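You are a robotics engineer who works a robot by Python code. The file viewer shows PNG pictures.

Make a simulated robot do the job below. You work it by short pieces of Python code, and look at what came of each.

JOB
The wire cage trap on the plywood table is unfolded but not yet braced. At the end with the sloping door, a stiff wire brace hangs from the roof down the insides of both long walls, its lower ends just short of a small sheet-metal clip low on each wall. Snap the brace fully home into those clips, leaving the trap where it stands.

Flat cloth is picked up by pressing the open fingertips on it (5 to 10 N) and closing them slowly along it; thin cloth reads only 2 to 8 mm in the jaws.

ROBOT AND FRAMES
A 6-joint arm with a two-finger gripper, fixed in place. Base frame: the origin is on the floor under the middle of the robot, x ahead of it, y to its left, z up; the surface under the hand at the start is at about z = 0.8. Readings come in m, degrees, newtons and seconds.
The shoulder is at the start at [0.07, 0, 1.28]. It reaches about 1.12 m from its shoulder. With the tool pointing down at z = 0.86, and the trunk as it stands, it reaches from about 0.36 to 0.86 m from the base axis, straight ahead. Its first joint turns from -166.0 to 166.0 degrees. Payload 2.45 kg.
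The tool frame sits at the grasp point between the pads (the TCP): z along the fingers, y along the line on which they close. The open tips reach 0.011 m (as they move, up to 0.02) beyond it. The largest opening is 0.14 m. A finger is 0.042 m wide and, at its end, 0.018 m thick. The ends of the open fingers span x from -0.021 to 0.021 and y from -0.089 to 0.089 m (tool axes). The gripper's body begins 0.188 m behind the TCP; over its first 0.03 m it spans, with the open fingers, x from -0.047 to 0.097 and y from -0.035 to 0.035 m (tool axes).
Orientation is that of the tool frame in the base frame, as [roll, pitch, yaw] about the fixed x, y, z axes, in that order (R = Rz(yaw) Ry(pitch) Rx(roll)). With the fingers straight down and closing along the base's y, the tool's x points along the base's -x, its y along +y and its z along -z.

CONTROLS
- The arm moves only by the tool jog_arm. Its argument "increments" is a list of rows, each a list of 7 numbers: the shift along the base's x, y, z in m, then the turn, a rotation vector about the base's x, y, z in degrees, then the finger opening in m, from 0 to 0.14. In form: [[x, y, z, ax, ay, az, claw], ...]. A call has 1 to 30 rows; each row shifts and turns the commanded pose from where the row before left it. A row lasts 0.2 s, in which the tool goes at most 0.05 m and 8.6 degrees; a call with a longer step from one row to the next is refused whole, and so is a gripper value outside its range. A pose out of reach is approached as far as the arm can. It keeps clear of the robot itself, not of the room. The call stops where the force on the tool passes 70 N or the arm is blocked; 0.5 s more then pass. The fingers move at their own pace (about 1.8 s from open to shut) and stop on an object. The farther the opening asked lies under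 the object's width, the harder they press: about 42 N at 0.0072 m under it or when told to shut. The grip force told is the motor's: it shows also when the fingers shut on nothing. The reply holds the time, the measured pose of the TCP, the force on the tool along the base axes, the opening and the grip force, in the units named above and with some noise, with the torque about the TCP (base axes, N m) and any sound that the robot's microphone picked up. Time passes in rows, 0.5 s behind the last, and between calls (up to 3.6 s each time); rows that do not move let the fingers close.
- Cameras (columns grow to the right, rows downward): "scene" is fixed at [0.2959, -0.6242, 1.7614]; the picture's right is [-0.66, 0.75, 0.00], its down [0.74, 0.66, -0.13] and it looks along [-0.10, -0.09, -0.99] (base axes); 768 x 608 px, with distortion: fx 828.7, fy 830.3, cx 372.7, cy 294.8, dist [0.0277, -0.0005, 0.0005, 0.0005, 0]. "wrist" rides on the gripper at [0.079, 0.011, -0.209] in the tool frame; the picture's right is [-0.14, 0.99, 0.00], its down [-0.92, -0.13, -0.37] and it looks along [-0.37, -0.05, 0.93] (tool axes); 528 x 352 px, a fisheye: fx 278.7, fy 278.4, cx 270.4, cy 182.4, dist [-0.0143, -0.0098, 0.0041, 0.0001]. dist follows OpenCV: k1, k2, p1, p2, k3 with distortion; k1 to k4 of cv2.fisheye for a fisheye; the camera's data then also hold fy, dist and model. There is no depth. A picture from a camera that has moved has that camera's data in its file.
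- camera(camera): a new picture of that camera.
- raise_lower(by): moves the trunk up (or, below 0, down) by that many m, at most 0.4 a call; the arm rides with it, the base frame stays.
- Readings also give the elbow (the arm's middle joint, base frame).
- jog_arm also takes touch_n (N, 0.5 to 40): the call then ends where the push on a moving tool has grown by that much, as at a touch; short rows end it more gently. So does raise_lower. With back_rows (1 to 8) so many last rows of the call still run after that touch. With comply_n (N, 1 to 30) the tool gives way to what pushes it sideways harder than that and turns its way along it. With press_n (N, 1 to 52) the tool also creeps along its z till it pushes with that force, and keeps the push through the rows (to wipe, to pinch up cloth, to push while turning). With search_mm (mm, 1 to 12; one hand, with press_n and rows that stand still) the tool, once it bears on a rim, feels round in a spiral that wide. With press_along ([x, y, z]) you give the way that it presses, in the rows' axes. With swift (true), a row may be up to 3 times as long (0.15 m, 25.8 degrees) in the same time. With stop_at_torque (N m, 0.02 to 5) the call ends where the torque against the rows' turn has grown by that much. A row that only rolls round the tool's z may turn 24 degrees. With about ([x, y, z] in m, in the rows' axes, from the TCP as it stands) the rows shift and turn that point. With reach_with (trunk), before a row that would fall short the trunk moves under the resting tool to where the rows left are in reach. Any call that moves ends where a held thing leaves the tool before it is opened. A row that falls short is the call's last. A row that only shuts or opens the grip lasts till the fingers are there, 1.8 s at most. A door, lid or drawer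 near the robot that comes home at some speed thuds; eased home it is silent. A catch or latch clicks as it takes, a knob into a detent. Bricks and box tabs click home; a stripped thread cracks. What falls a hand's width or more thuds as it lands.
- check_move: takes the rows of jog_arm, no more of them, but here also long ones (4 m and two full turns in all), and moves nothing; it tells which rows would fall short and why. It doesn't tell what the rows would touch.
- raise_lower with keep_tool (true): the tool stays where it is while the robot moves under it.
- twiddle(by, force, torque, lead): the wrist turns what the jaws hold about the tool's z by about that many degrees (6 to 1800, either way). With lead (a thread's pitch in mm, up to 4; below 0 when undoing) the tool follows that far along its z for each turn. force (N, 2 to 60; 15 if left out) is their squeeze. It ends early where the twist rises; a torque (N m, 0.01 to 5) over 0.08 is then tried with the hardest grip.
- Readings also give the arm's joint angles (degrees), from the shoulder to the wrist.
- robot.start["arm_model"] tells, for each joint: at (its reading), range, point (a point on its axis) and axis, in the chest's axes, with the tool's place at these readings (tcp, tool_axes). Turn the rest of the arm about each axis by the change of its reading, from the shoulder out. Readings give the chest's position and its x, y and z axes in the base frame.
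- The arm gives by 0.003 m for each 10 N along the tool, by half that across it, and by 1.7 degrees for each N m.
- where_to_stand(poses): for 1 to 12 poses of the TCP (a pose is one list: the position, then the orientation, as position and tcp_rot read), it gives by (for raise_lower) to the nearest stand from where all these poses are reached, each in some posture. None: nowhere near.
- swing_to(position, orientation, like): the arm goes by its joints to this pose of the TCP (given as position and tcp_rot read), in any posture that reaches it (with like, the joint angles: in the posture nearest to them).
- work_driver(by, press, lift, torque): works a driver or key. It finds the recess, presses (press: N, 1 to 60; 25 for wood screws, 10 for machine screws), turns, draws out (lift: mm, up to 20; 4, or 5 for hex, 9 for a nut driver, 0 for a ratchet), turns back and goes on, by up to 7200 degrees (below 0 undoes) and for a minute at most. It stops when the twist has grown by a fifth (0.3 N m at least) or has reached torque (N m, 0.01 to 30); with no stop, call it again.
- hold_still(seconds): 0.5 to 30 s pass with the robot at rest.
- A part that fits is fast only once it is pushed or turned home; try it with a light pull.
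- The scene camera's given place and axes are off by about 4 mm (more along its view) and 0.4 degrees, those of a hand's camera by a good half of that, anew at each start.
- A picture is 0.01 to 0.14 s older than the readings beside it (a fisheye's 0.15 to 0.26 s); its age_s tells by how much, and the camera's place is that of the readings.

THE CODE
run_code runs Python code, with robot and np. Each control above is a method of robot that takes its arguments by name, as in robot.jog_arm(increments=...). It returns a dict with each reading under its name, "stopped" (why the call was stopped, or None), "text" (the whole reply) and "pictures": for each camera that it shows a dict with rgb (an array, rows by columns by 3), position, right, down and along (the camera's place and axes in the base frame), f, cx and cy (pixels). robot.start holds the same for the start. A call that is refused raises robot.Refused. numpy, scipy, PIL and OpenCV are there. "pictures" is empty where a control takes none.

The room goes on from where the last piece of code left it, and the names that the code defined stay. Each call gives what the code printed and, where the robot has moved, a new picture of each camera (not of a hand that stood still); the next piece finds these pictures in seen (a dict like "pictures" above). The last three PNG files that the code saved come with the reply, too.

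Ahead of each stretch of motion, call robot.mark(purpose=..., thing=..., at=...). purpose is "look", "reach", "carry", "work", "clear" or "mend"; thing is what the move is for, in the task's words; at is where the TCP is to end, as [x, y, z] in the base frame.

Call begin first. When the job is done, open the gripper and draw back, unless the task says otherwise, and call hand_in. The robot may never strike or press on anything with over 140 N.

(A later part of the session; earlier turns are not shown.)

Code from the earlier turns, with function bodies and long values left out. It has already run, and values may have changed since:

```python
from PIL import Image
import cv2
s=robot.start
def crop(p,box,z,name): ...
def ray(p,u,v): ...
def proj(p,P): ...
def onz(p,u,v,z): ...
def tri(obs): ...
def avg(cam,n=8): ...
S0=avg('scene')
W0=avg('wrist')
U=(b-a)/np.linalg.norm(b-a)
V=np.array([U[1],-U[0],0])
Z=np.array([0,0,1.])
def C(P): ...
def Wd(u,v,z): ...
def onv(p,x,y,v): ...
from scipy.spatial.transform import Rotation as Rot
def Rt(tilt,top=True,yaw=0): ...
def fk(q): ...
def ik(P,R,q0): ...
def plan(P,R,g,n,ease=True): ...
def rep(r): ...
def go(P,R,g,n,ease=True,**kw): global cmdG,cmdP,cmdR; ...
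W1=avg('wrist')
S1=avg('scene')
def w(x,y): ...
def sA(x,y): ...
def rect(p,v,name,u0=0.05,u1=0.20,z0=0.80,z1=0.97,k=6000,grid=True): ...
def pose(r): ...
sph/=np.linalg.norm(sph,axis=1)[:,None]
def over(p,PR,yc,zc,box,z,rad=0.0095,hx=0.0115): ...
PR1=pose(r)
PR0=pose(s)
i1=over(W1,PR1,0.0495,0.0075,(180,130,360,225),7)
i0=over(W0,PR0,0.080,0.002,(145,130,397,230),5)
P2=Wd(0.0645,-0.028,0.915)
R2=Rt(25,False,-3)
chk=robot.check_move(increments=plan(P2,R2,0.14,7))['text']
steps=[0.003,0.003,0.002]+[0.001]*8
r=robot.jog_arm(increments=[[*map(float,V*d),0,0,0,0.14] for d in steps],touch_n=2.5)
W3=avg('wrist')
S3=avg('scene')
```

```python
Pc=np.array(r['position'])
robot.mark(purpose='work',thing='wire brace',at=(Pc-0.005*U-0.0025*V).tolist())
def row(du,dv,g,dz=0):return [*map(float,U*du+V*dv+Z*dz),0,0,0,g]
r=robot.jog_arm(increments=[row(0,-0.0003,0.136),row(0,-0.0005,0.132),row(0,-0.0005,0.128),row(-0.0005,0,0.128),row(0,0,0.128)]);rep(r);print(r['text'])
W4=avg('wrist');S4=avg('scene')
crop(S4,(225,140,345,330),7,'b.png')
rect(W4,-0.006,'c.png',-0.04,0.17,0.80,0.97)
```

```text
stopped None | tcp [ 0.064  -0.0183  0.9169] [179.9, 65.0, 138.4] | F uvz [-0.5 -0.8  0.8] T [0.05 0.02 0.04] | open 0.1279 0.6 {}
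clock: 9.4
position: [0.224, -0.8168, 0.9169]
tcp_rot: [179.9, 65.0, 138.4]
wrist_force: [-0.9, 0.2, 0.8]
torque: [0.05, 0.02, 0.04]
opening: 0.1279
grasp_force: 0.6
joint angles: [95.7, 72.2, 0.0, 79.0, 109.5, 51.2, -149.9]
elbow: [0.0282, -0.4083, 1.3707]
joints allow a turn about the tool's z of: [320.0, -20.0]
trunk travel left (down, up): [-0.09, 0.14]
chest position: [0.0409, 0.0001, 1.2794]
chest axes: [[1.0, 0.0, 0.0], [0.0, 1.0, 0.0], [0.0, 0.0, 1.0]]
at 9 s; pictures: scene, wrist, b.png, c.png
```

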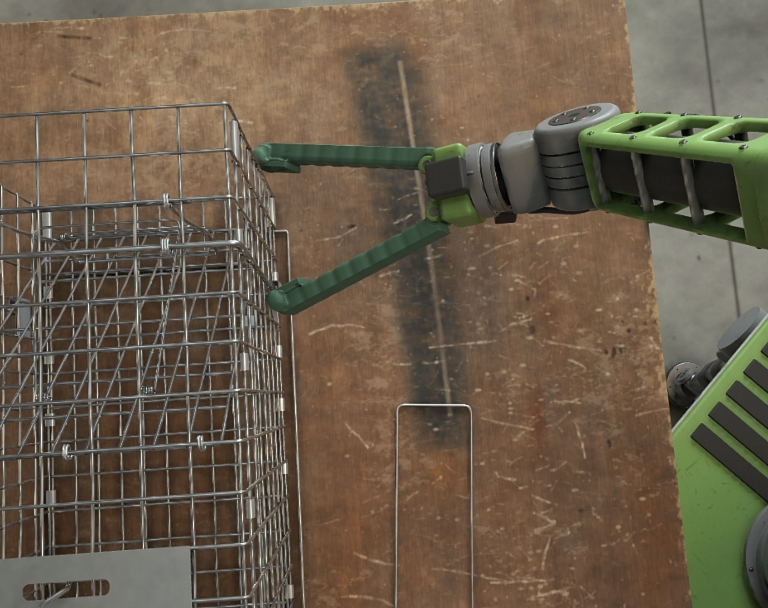

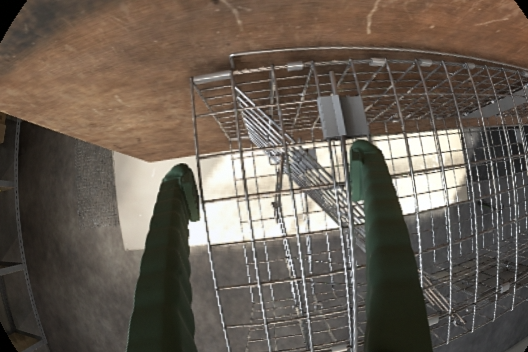

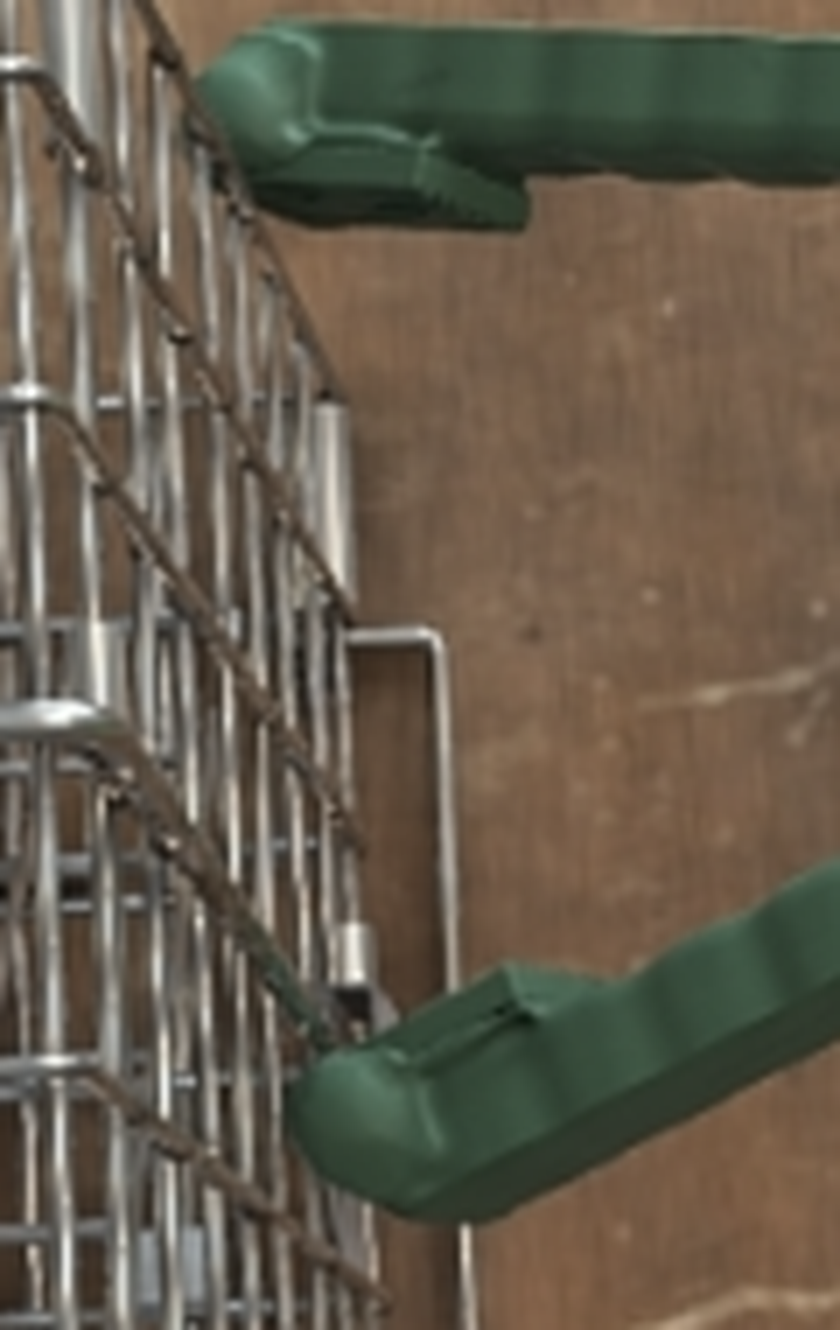

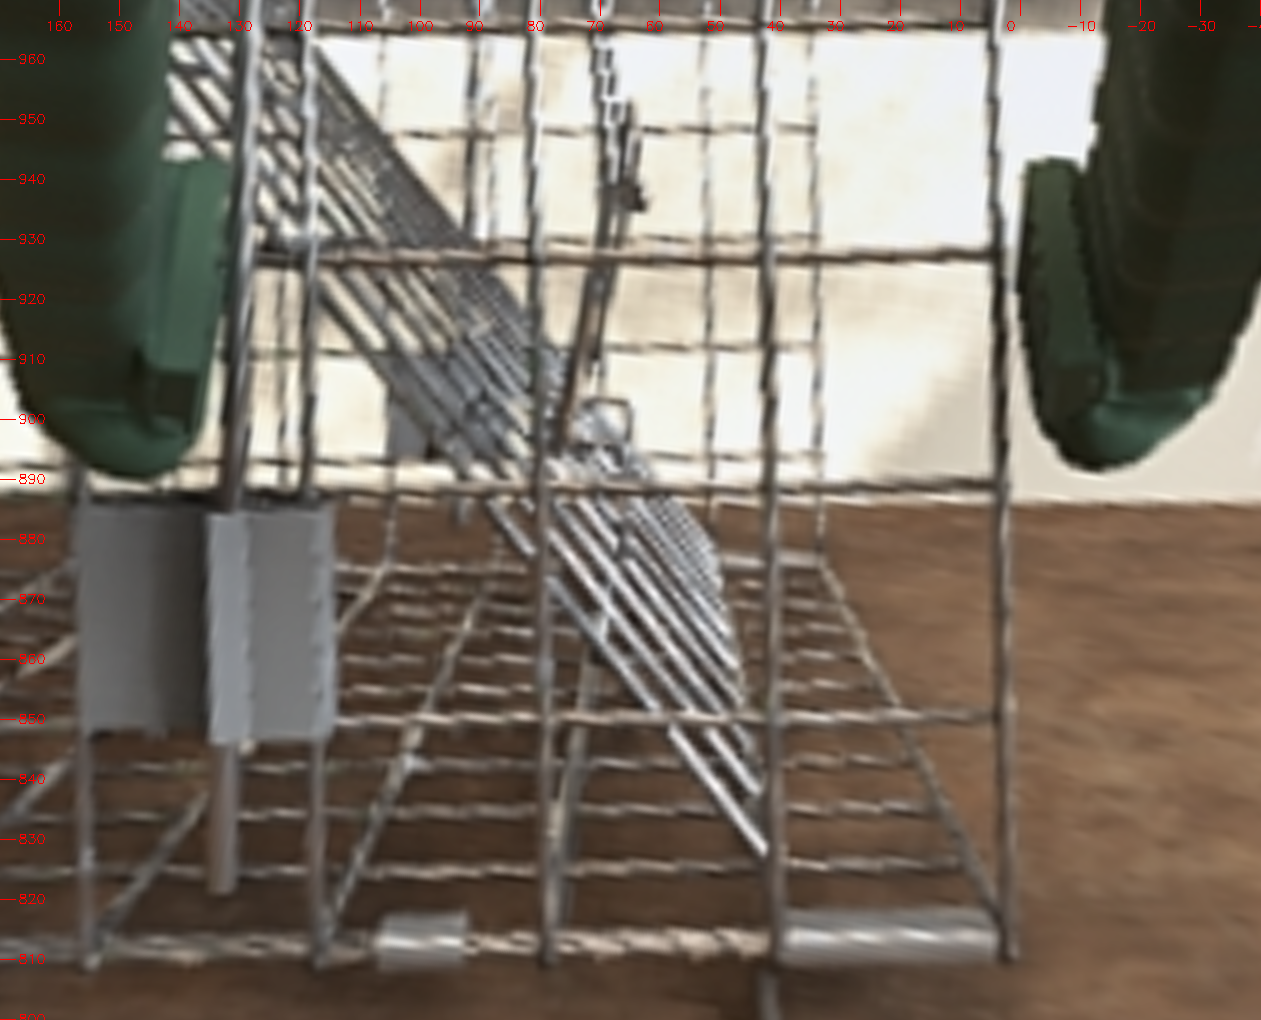

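```python
def look():
    global Wn,Sn
    Wn=avg('wrist');Sn=avg('scene')
    crop(Sn,(225,140,345,330),7,'b.png')
    rect(Wn,-0.006,'c.png',-0.04,0.17,0.80,0.97)
r=robot.jog_arm(increments=[row(0,0,0.124),row(0,-0.0003,0.120),row(-0.0005,-0.0003,0.120),row(0,0,0.120),row(0,0,0.120)]);rep(r);print(r['text'])
look()
```

```text
stopped stopped in row 3: the held thing left the tool; the commanded pose is now the measured one | tcp [ 0.0598 -0.0198  0.9164] [179.7, 65.0, 137.9] | F uvz [-0.9 -0.8 -0.3] T [0.02 0.01 0.05] | open 0.1188 1.2 {}
clock: 11.2
position: [0.22, -0.8187, 0.9164]
tcp_rot: [179.7, 65.0, 137.9]
wrist_force: [-1.2, -0.1, -0.3]
torque: [0.02, 0.01, 0.05]
opening: 0.1188
grasp_force: 1.2
joint angles: [96.0, 72.2, 0.0, 79.0, 109.5, 51.2, -149.7]
elbow: [0.0285, -0.406, 1.3706]
joints allow a turn about the tool's z of: [320.0, -20.0]
trunk travel left (down, up): [-0.09, 0.14]
chest position: [0.0408, -0.0, 1.2794]
chest axes: [[1.0, 0.0, 0.0001], [0.0, 1.0, 0.0001], [-0.0001, -0.0001, 1.0]]
stopped in row 3: the held thing left the tool; the commanded pose is now the measured one
at 11 s; pictures: scene, wrist, b.png, c.png
```

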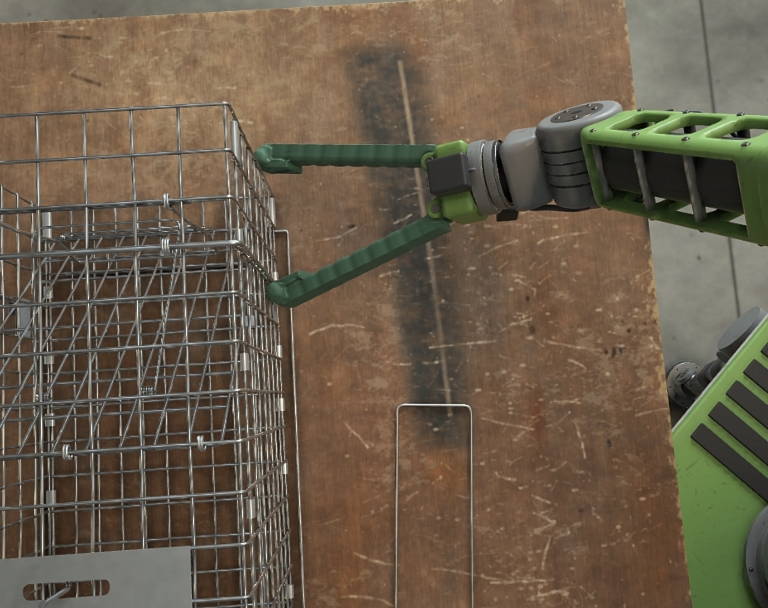

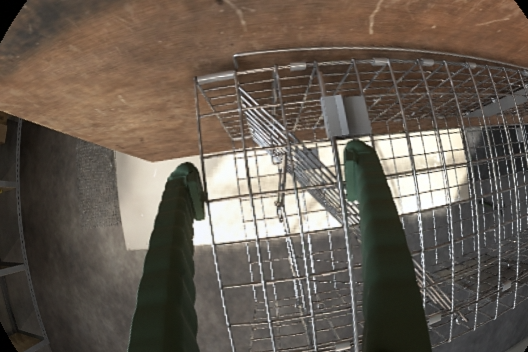

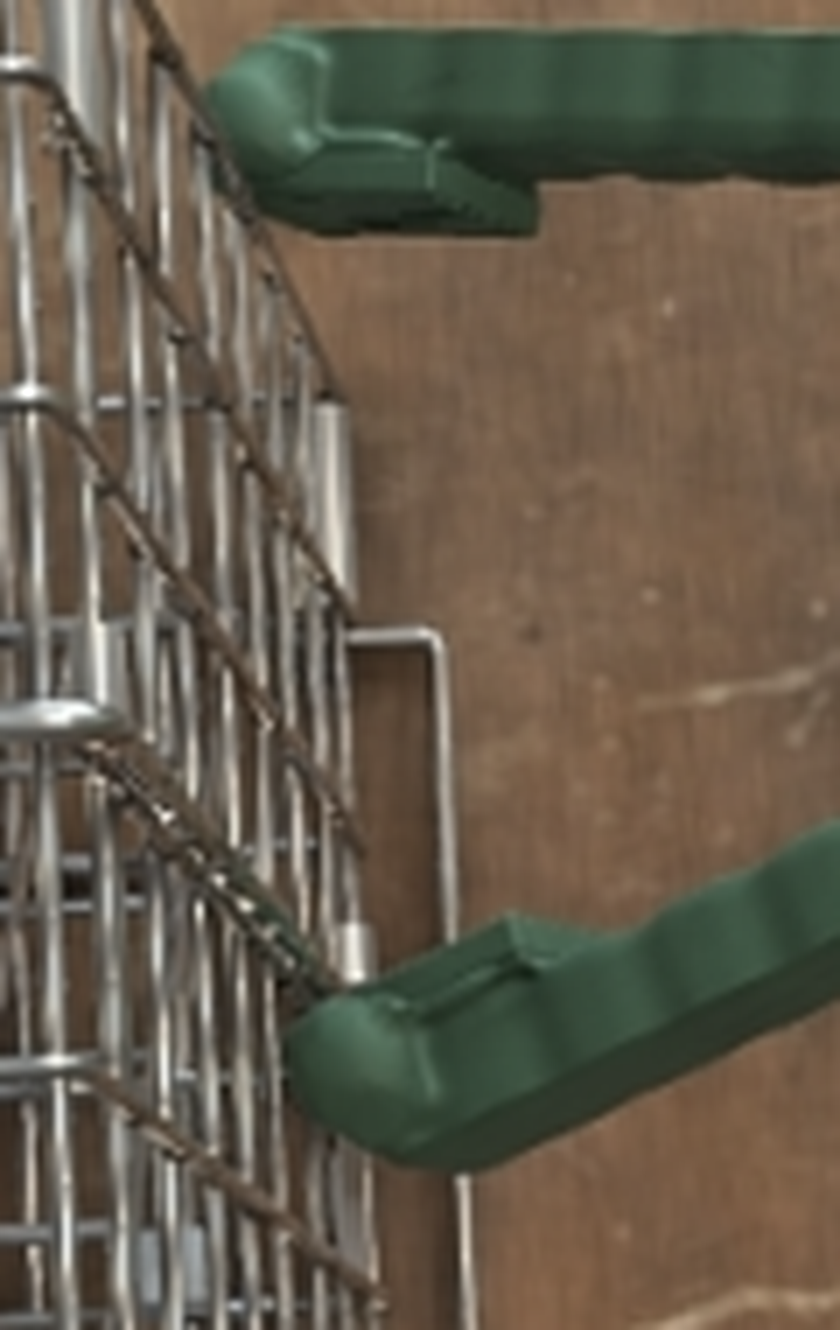

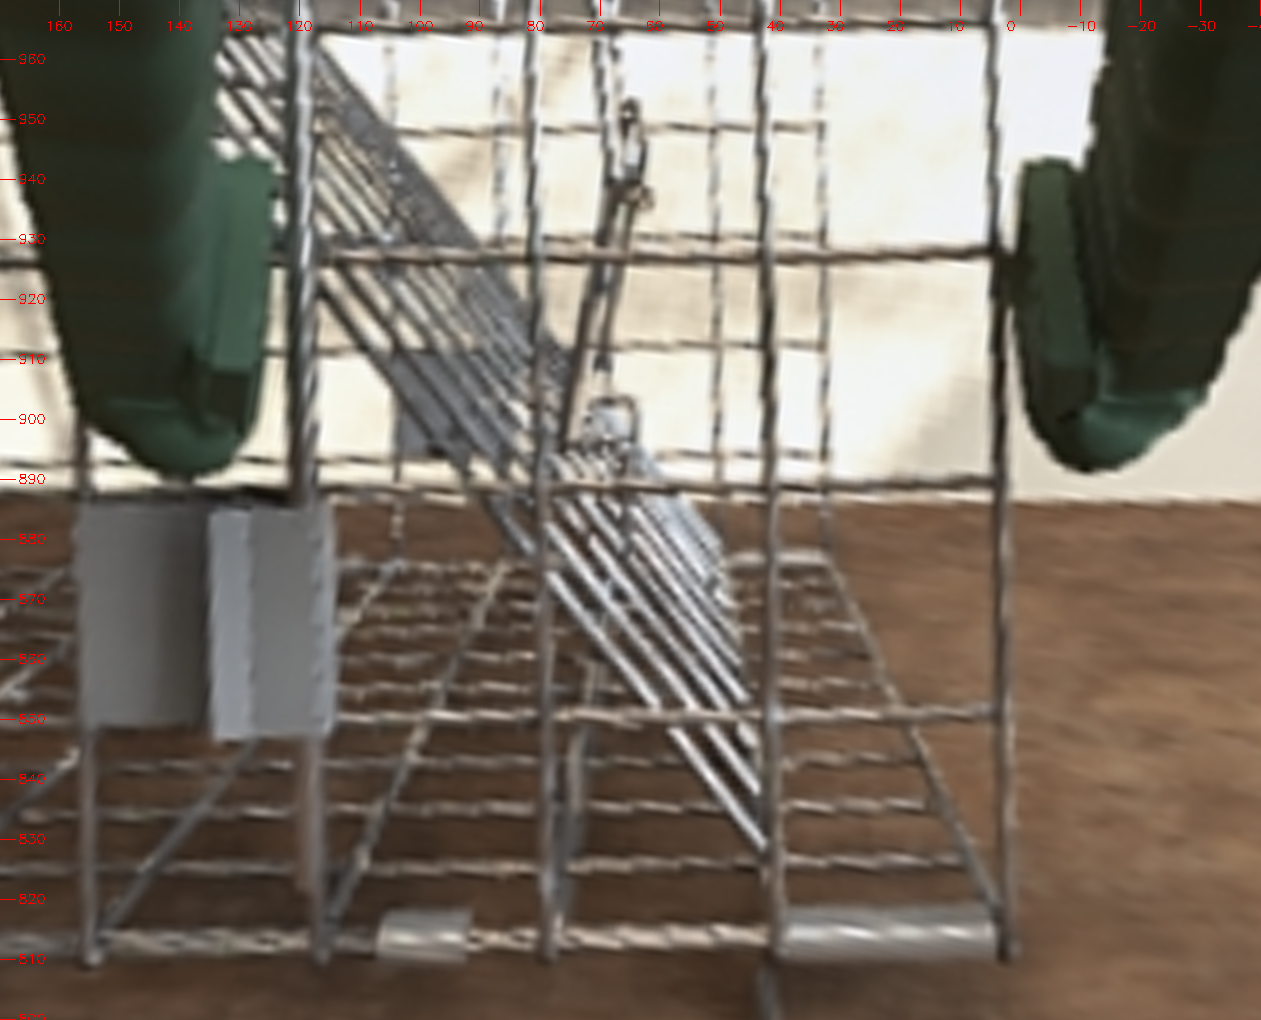

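```python
def side(ps,box,z,name,g=0.8):
    ims=[np.array(Image.fromarray(p['rgb']).crop(box).resize(((box[2]-box[0])*z,(box[3]-box[1])*z),Image.LANCZOS)) for p in ps]
    Image.fromarray((255*(np.hstack(ims)/255.)**g).astype(np.uint8)).save(name)
W5,S5=Wn,Sn
side([S4,S5],(0,275,45,345),16,'a.png')
a=rect(W4,0.272,'t.png',0.06,0.18,0.80,1.12,3500);b=rect(W5,0.272,'t.png',0.06,0.18,0.80,1.12,3500)
Image.fromarray(np.hstack([a,b])).save('b.png')
a=rect(W4,-0.006,'t.png',0.10,0.16,0.80,0.91,10000);b=rect(W5,-0.006,'t.png',0.10,0.16,0.80,0.91,10000)
Image.fromarray(np.hstack([a,b])).save('c.png')
import os;os.remove('t.png')
```

```text
at 11 s; pictures: a.png, b.png, c.png
```

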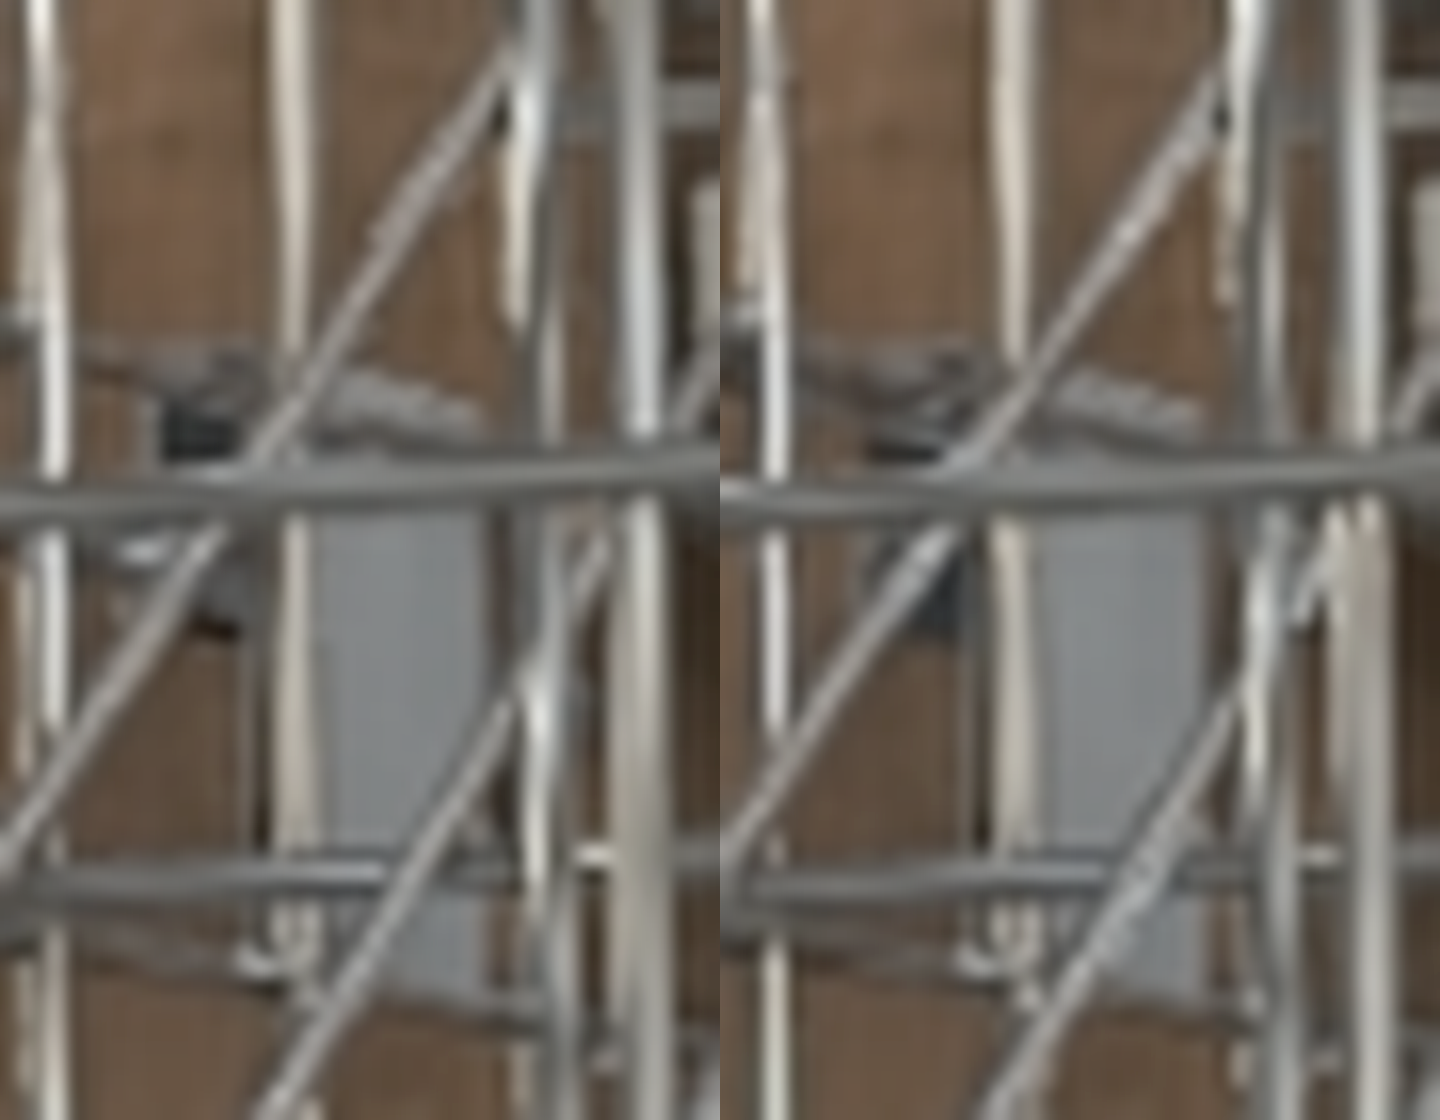

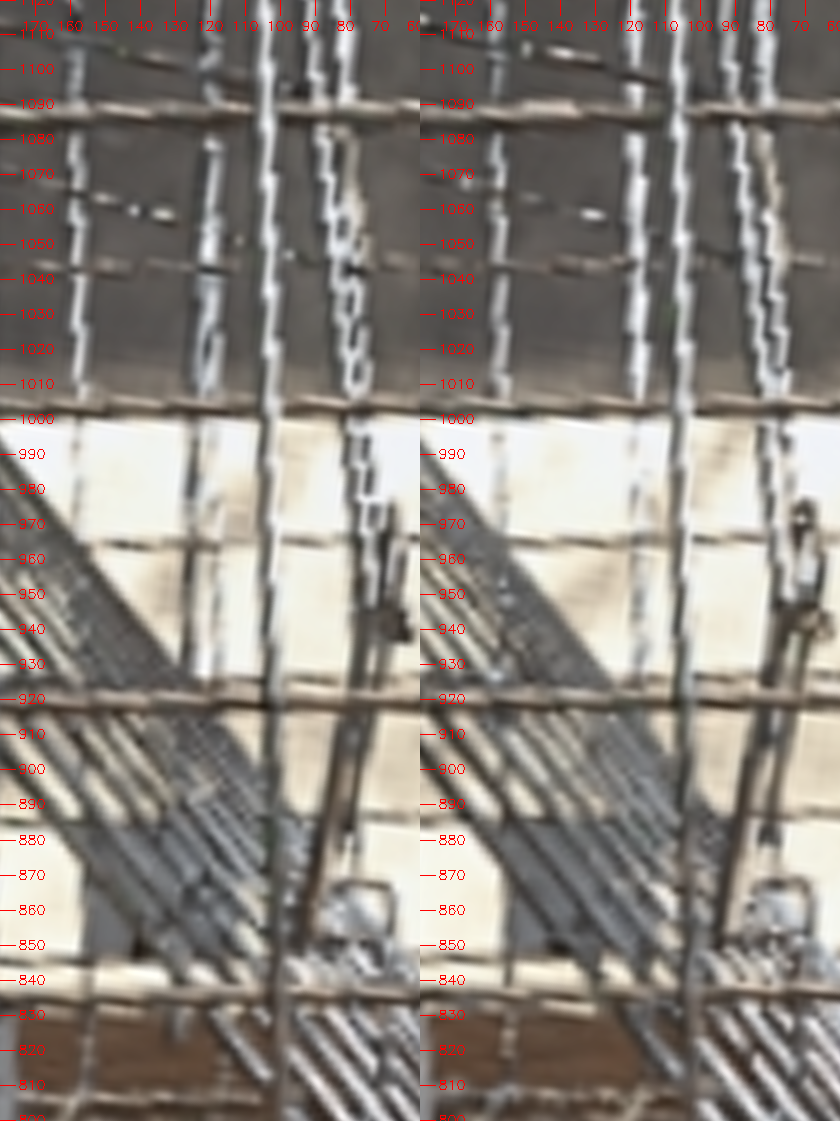

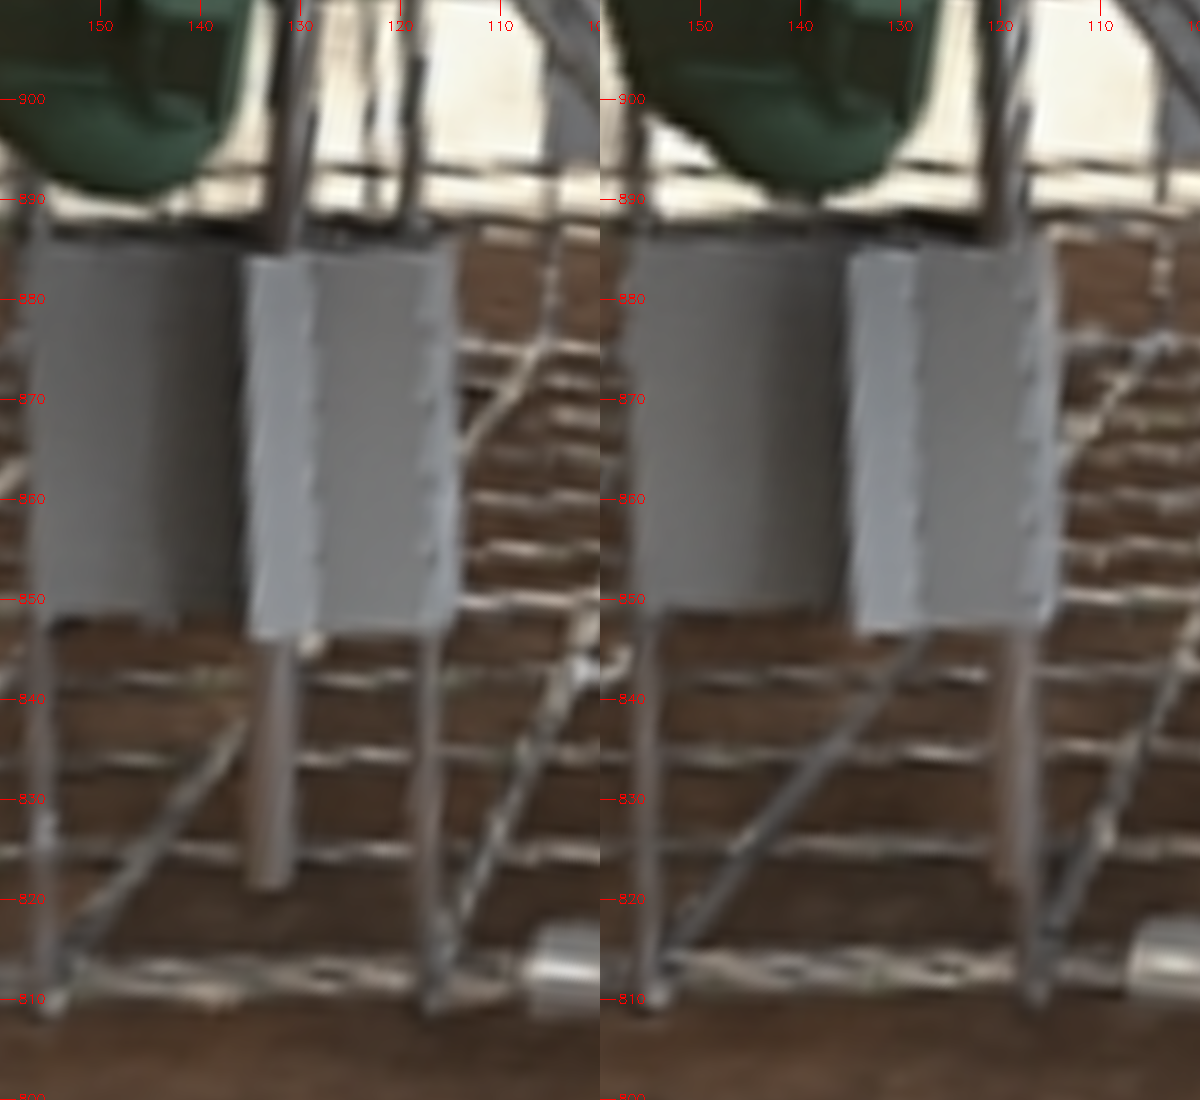

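```python
Pc=np.array(r['position'])
robot.mark(purpose='work',thing='wire brace',at=(Pc-0.0015*U-0.0005*V).tolist())
r=robot.jog_arm(increments=[row(-0.0005,0,0.115),row(-0.001,-0.0005,0.111),row(0,0,0.111),row(0,0,0.111)]);rep(r);print(r['text'])
W6=avg('wrist');S6=avg('scene')
a=rect(W5,-0.006,'c.png',0.10,0.16,0.80,0.95,8000);b=rect(W6,-0.006,'c.png',0.10,0.16,0.80,0.95,8000)
Image.fromarray(np.hstack([a,b])).save('c.png')
```

```text
stopped None | tcp [ 0.058  -0.0245  0.9146] [179.3, 65.1, 137.8] | F uvz [-3.1 -8.8  0.9] T [-0.06  0.09  0.15] | open 0.1112 5.6 {}
clock: 12.7
position: [0.2154, -0.8167, 0.9146]
tcp_rot: [179.3, 65.1, 137.8]
wrist_force: [-8.4, 4.0, 0.9]
mean force: [-6.31, 1.6, 0.61]
torque: [0.02, -0.11, 0.15]
opening: 0.1112
grasp_force: 5.6
joint angles: [96.5, 72.4, 0.0, 78.7, 108.6, 51.7, -149.3]
elbow: [0.0242, -0.4062, 1.3676]
joints allow a turn about the tool's z of: [320.0, -20.0]
trunk travel left (down, up): [-0.09, 0.14]
chest position: [0.0405, 0.0004, 1.2795]
chest axes: [[1.0, 0.0, 0.0004], [0.0, 1.0, -0.0002], [-0.0004, 0.0002, 1.0]]
at 13 s; pictures: scene, wrist, c.png
```

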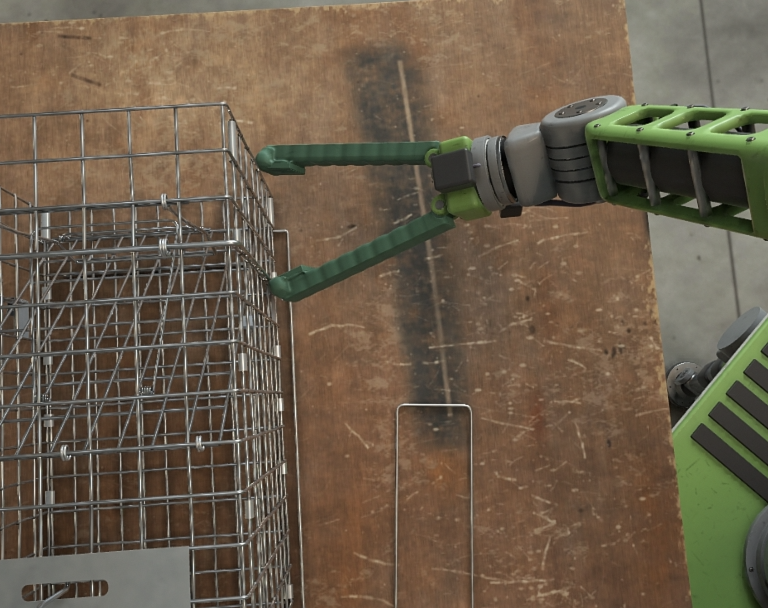

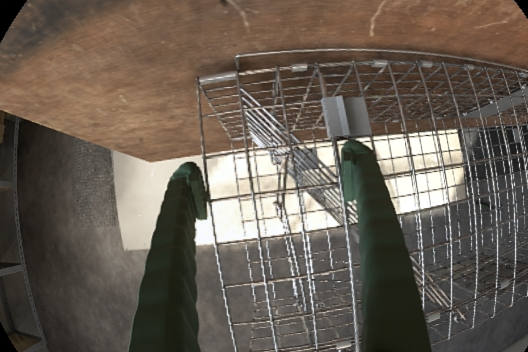

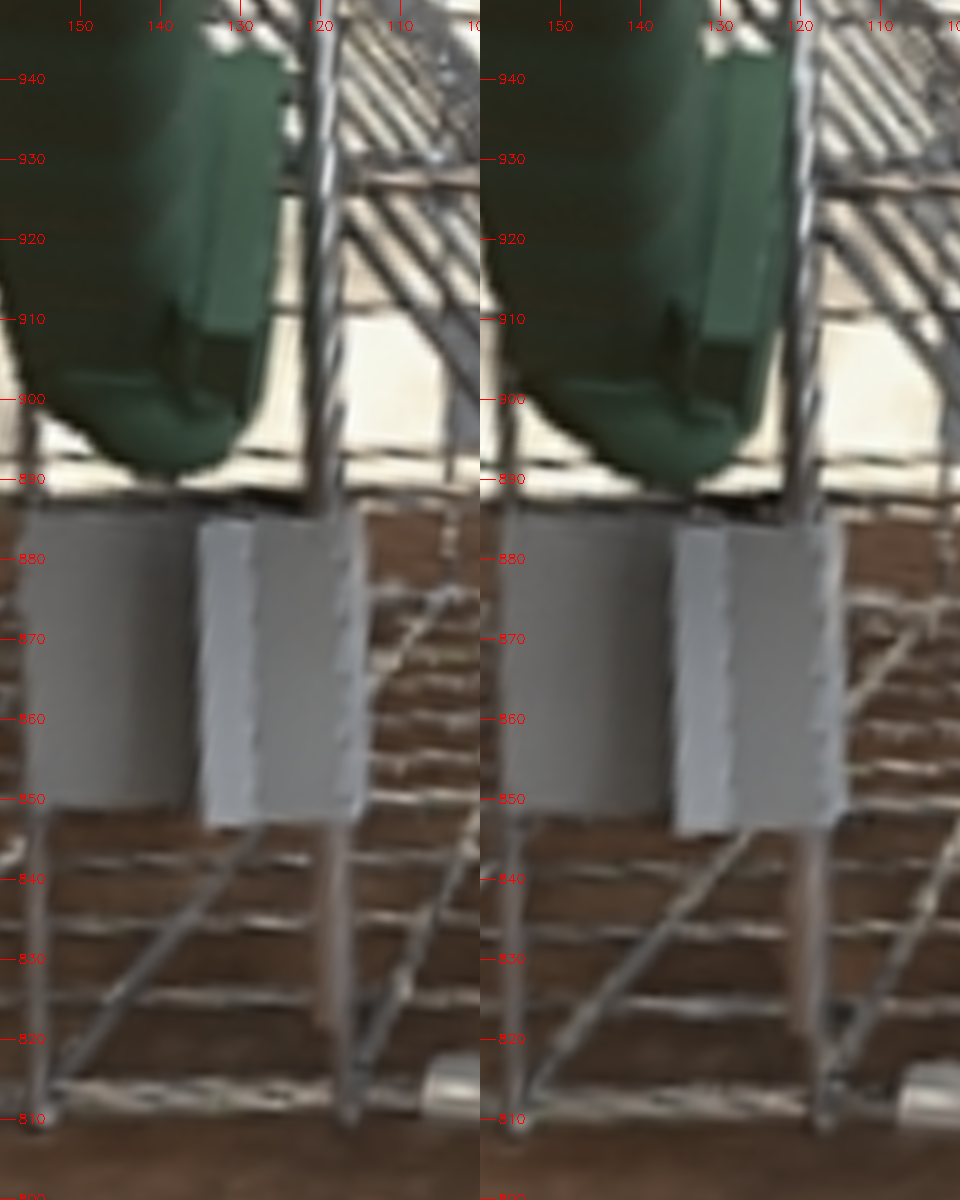

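```python
Pc=np.array(r['position']);d=-V*0.12+Z*0.056
robot.mark(purpose='clear',thing='wire brace',at=(Pc+d).tolist())
k=np.diff((1-np.cos(np.pi*np.linspace(0,1,8)))/2)
rows=[row(0,-0.001,0.125)]+[[*map(float,d*x),0,0,0,0.14] for x in k]
r=robot.jog_arm(increments=rows);rep(r);print(r['text'])
W7=avg('wrist');S7=avg('scene')
side([S0,S7],(225,185,305,335),8,'a.png');side([S0,S7],(0,275,45,345),14,'b.png')
rect(W7,-0.006,'c.png',0.04,0.18,0.80,1.0,5000)
```

```text
stopped None | tcp [ 0.0605 -0.1413  0.9704] [-179.7, 65.1, 138.3] | F uvz [-0.8 -0.9 -0.5] T [-0.01 -0.03 -0.02] | open 0.1394 0.0 {}
clock: 16.2
position: [0.1342, -0.7327, 0.9704]
tcp_rot: [-179.7, 65.1, 138.3]
wrist_force: [-1.2, 0.0, -0.5]
torque: [-0.03, 0.01, -0.02]
opening: 0.1394
grasp_force: 0.0
joint angles: [105.7, 60.7, 0.0, 97.8, 104.9, 57.5, -157.1]
elbow: [-0.0355, -0.3678, 1.449]
joints allow a turn about the tool's z of: [330.0, -10.0]
trunk travel left (down, up): [-0.09, 0.14]
chest position: [0.0409, 0.0001, 1.2794]
chest axes: [[1.0, 0.0, 0.0], [0.0, 1.0, 0.0], [0.0, 0.0, 1.0]]
at 16 s; pictures: scene, wrist, a.png, b.png, c.png
```

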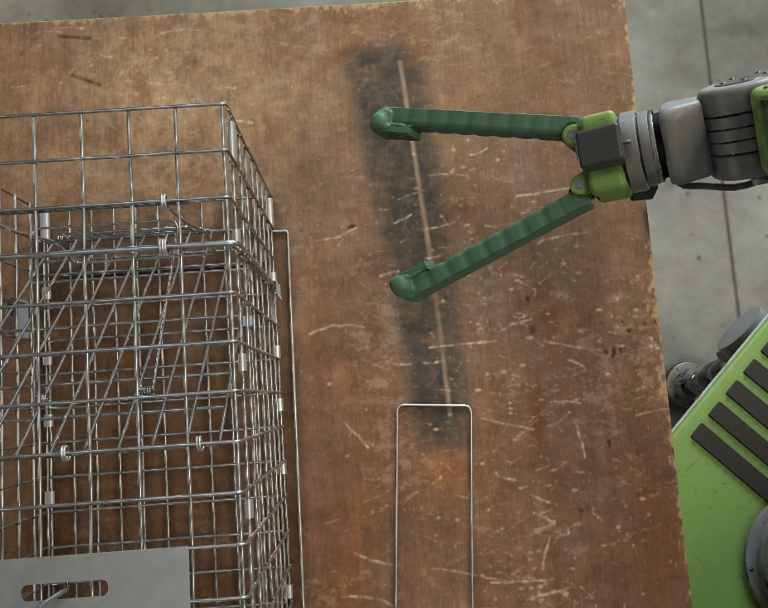

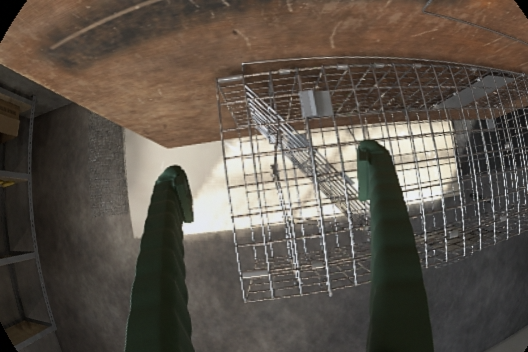

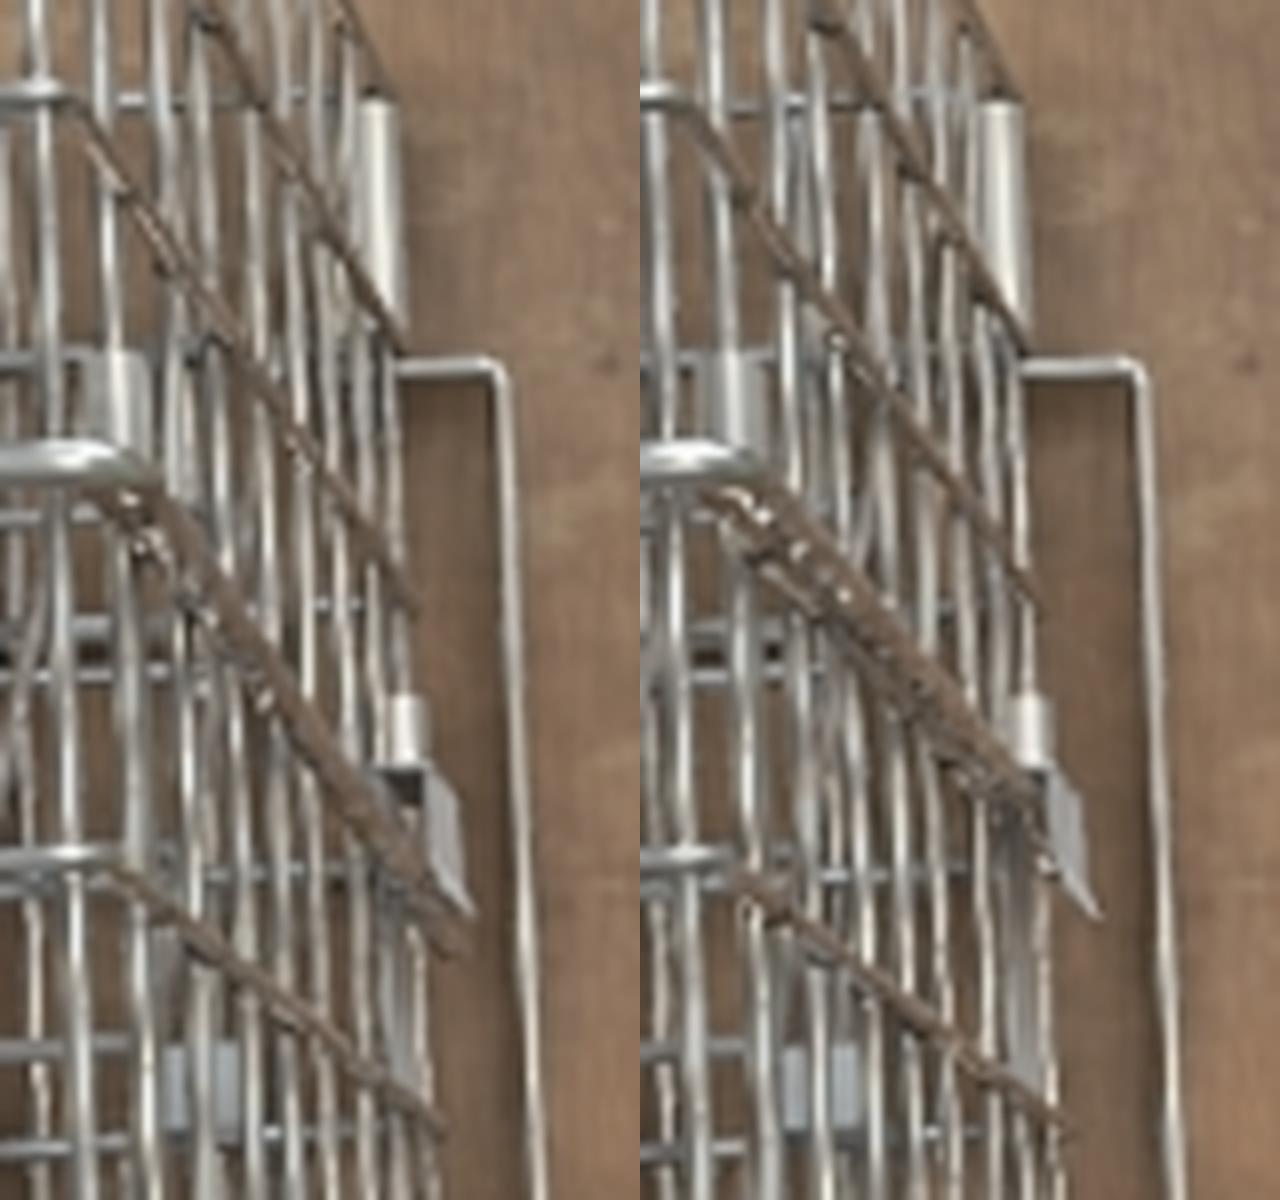

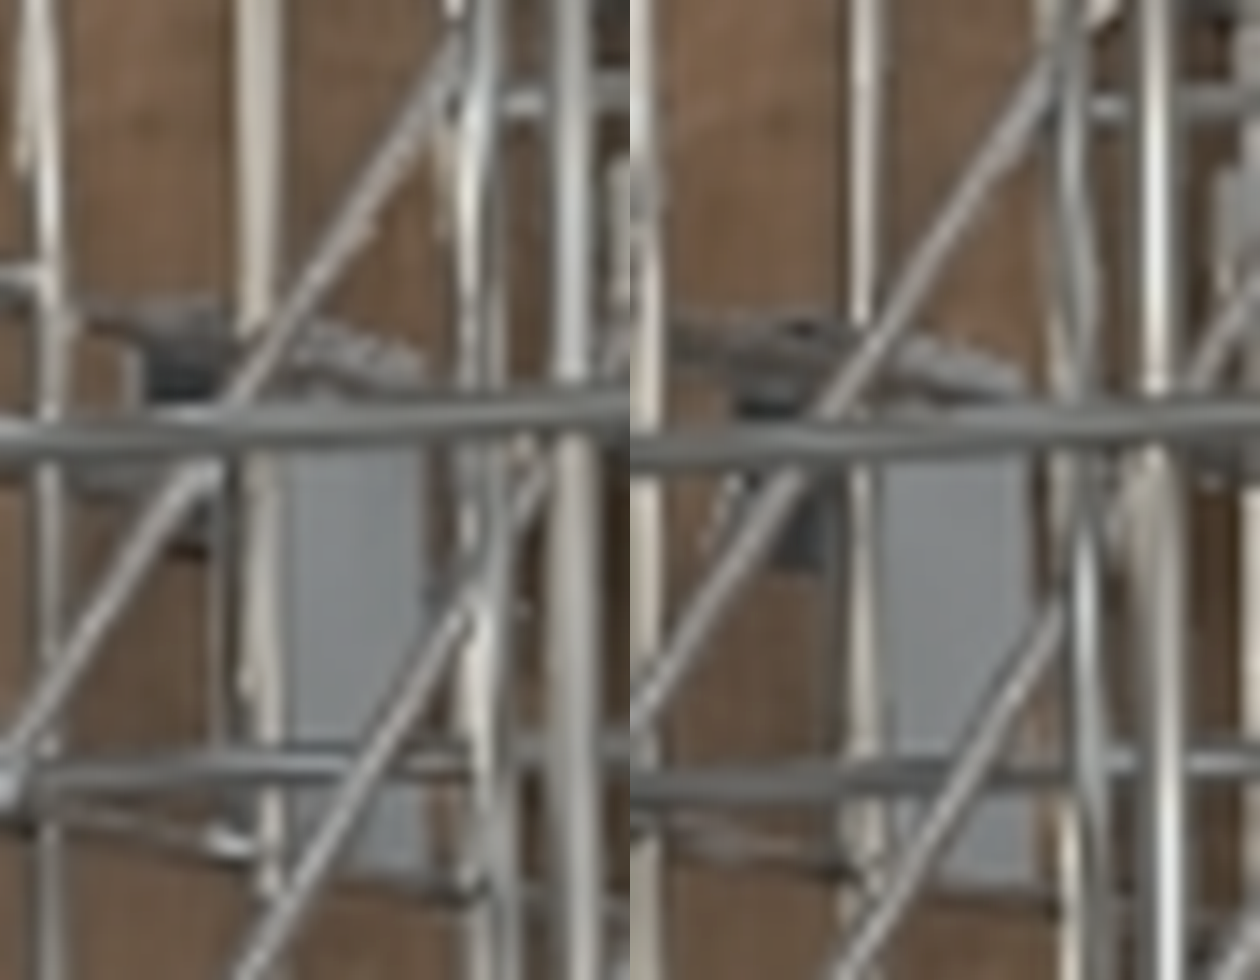

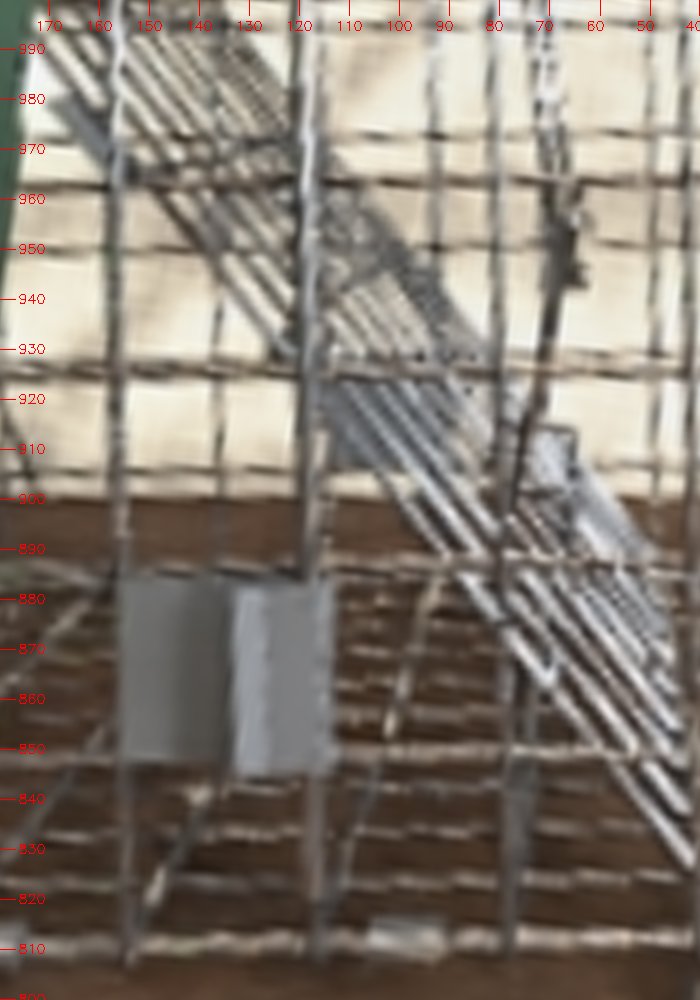

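Request:
hand_in()

```text
Handed in.
```

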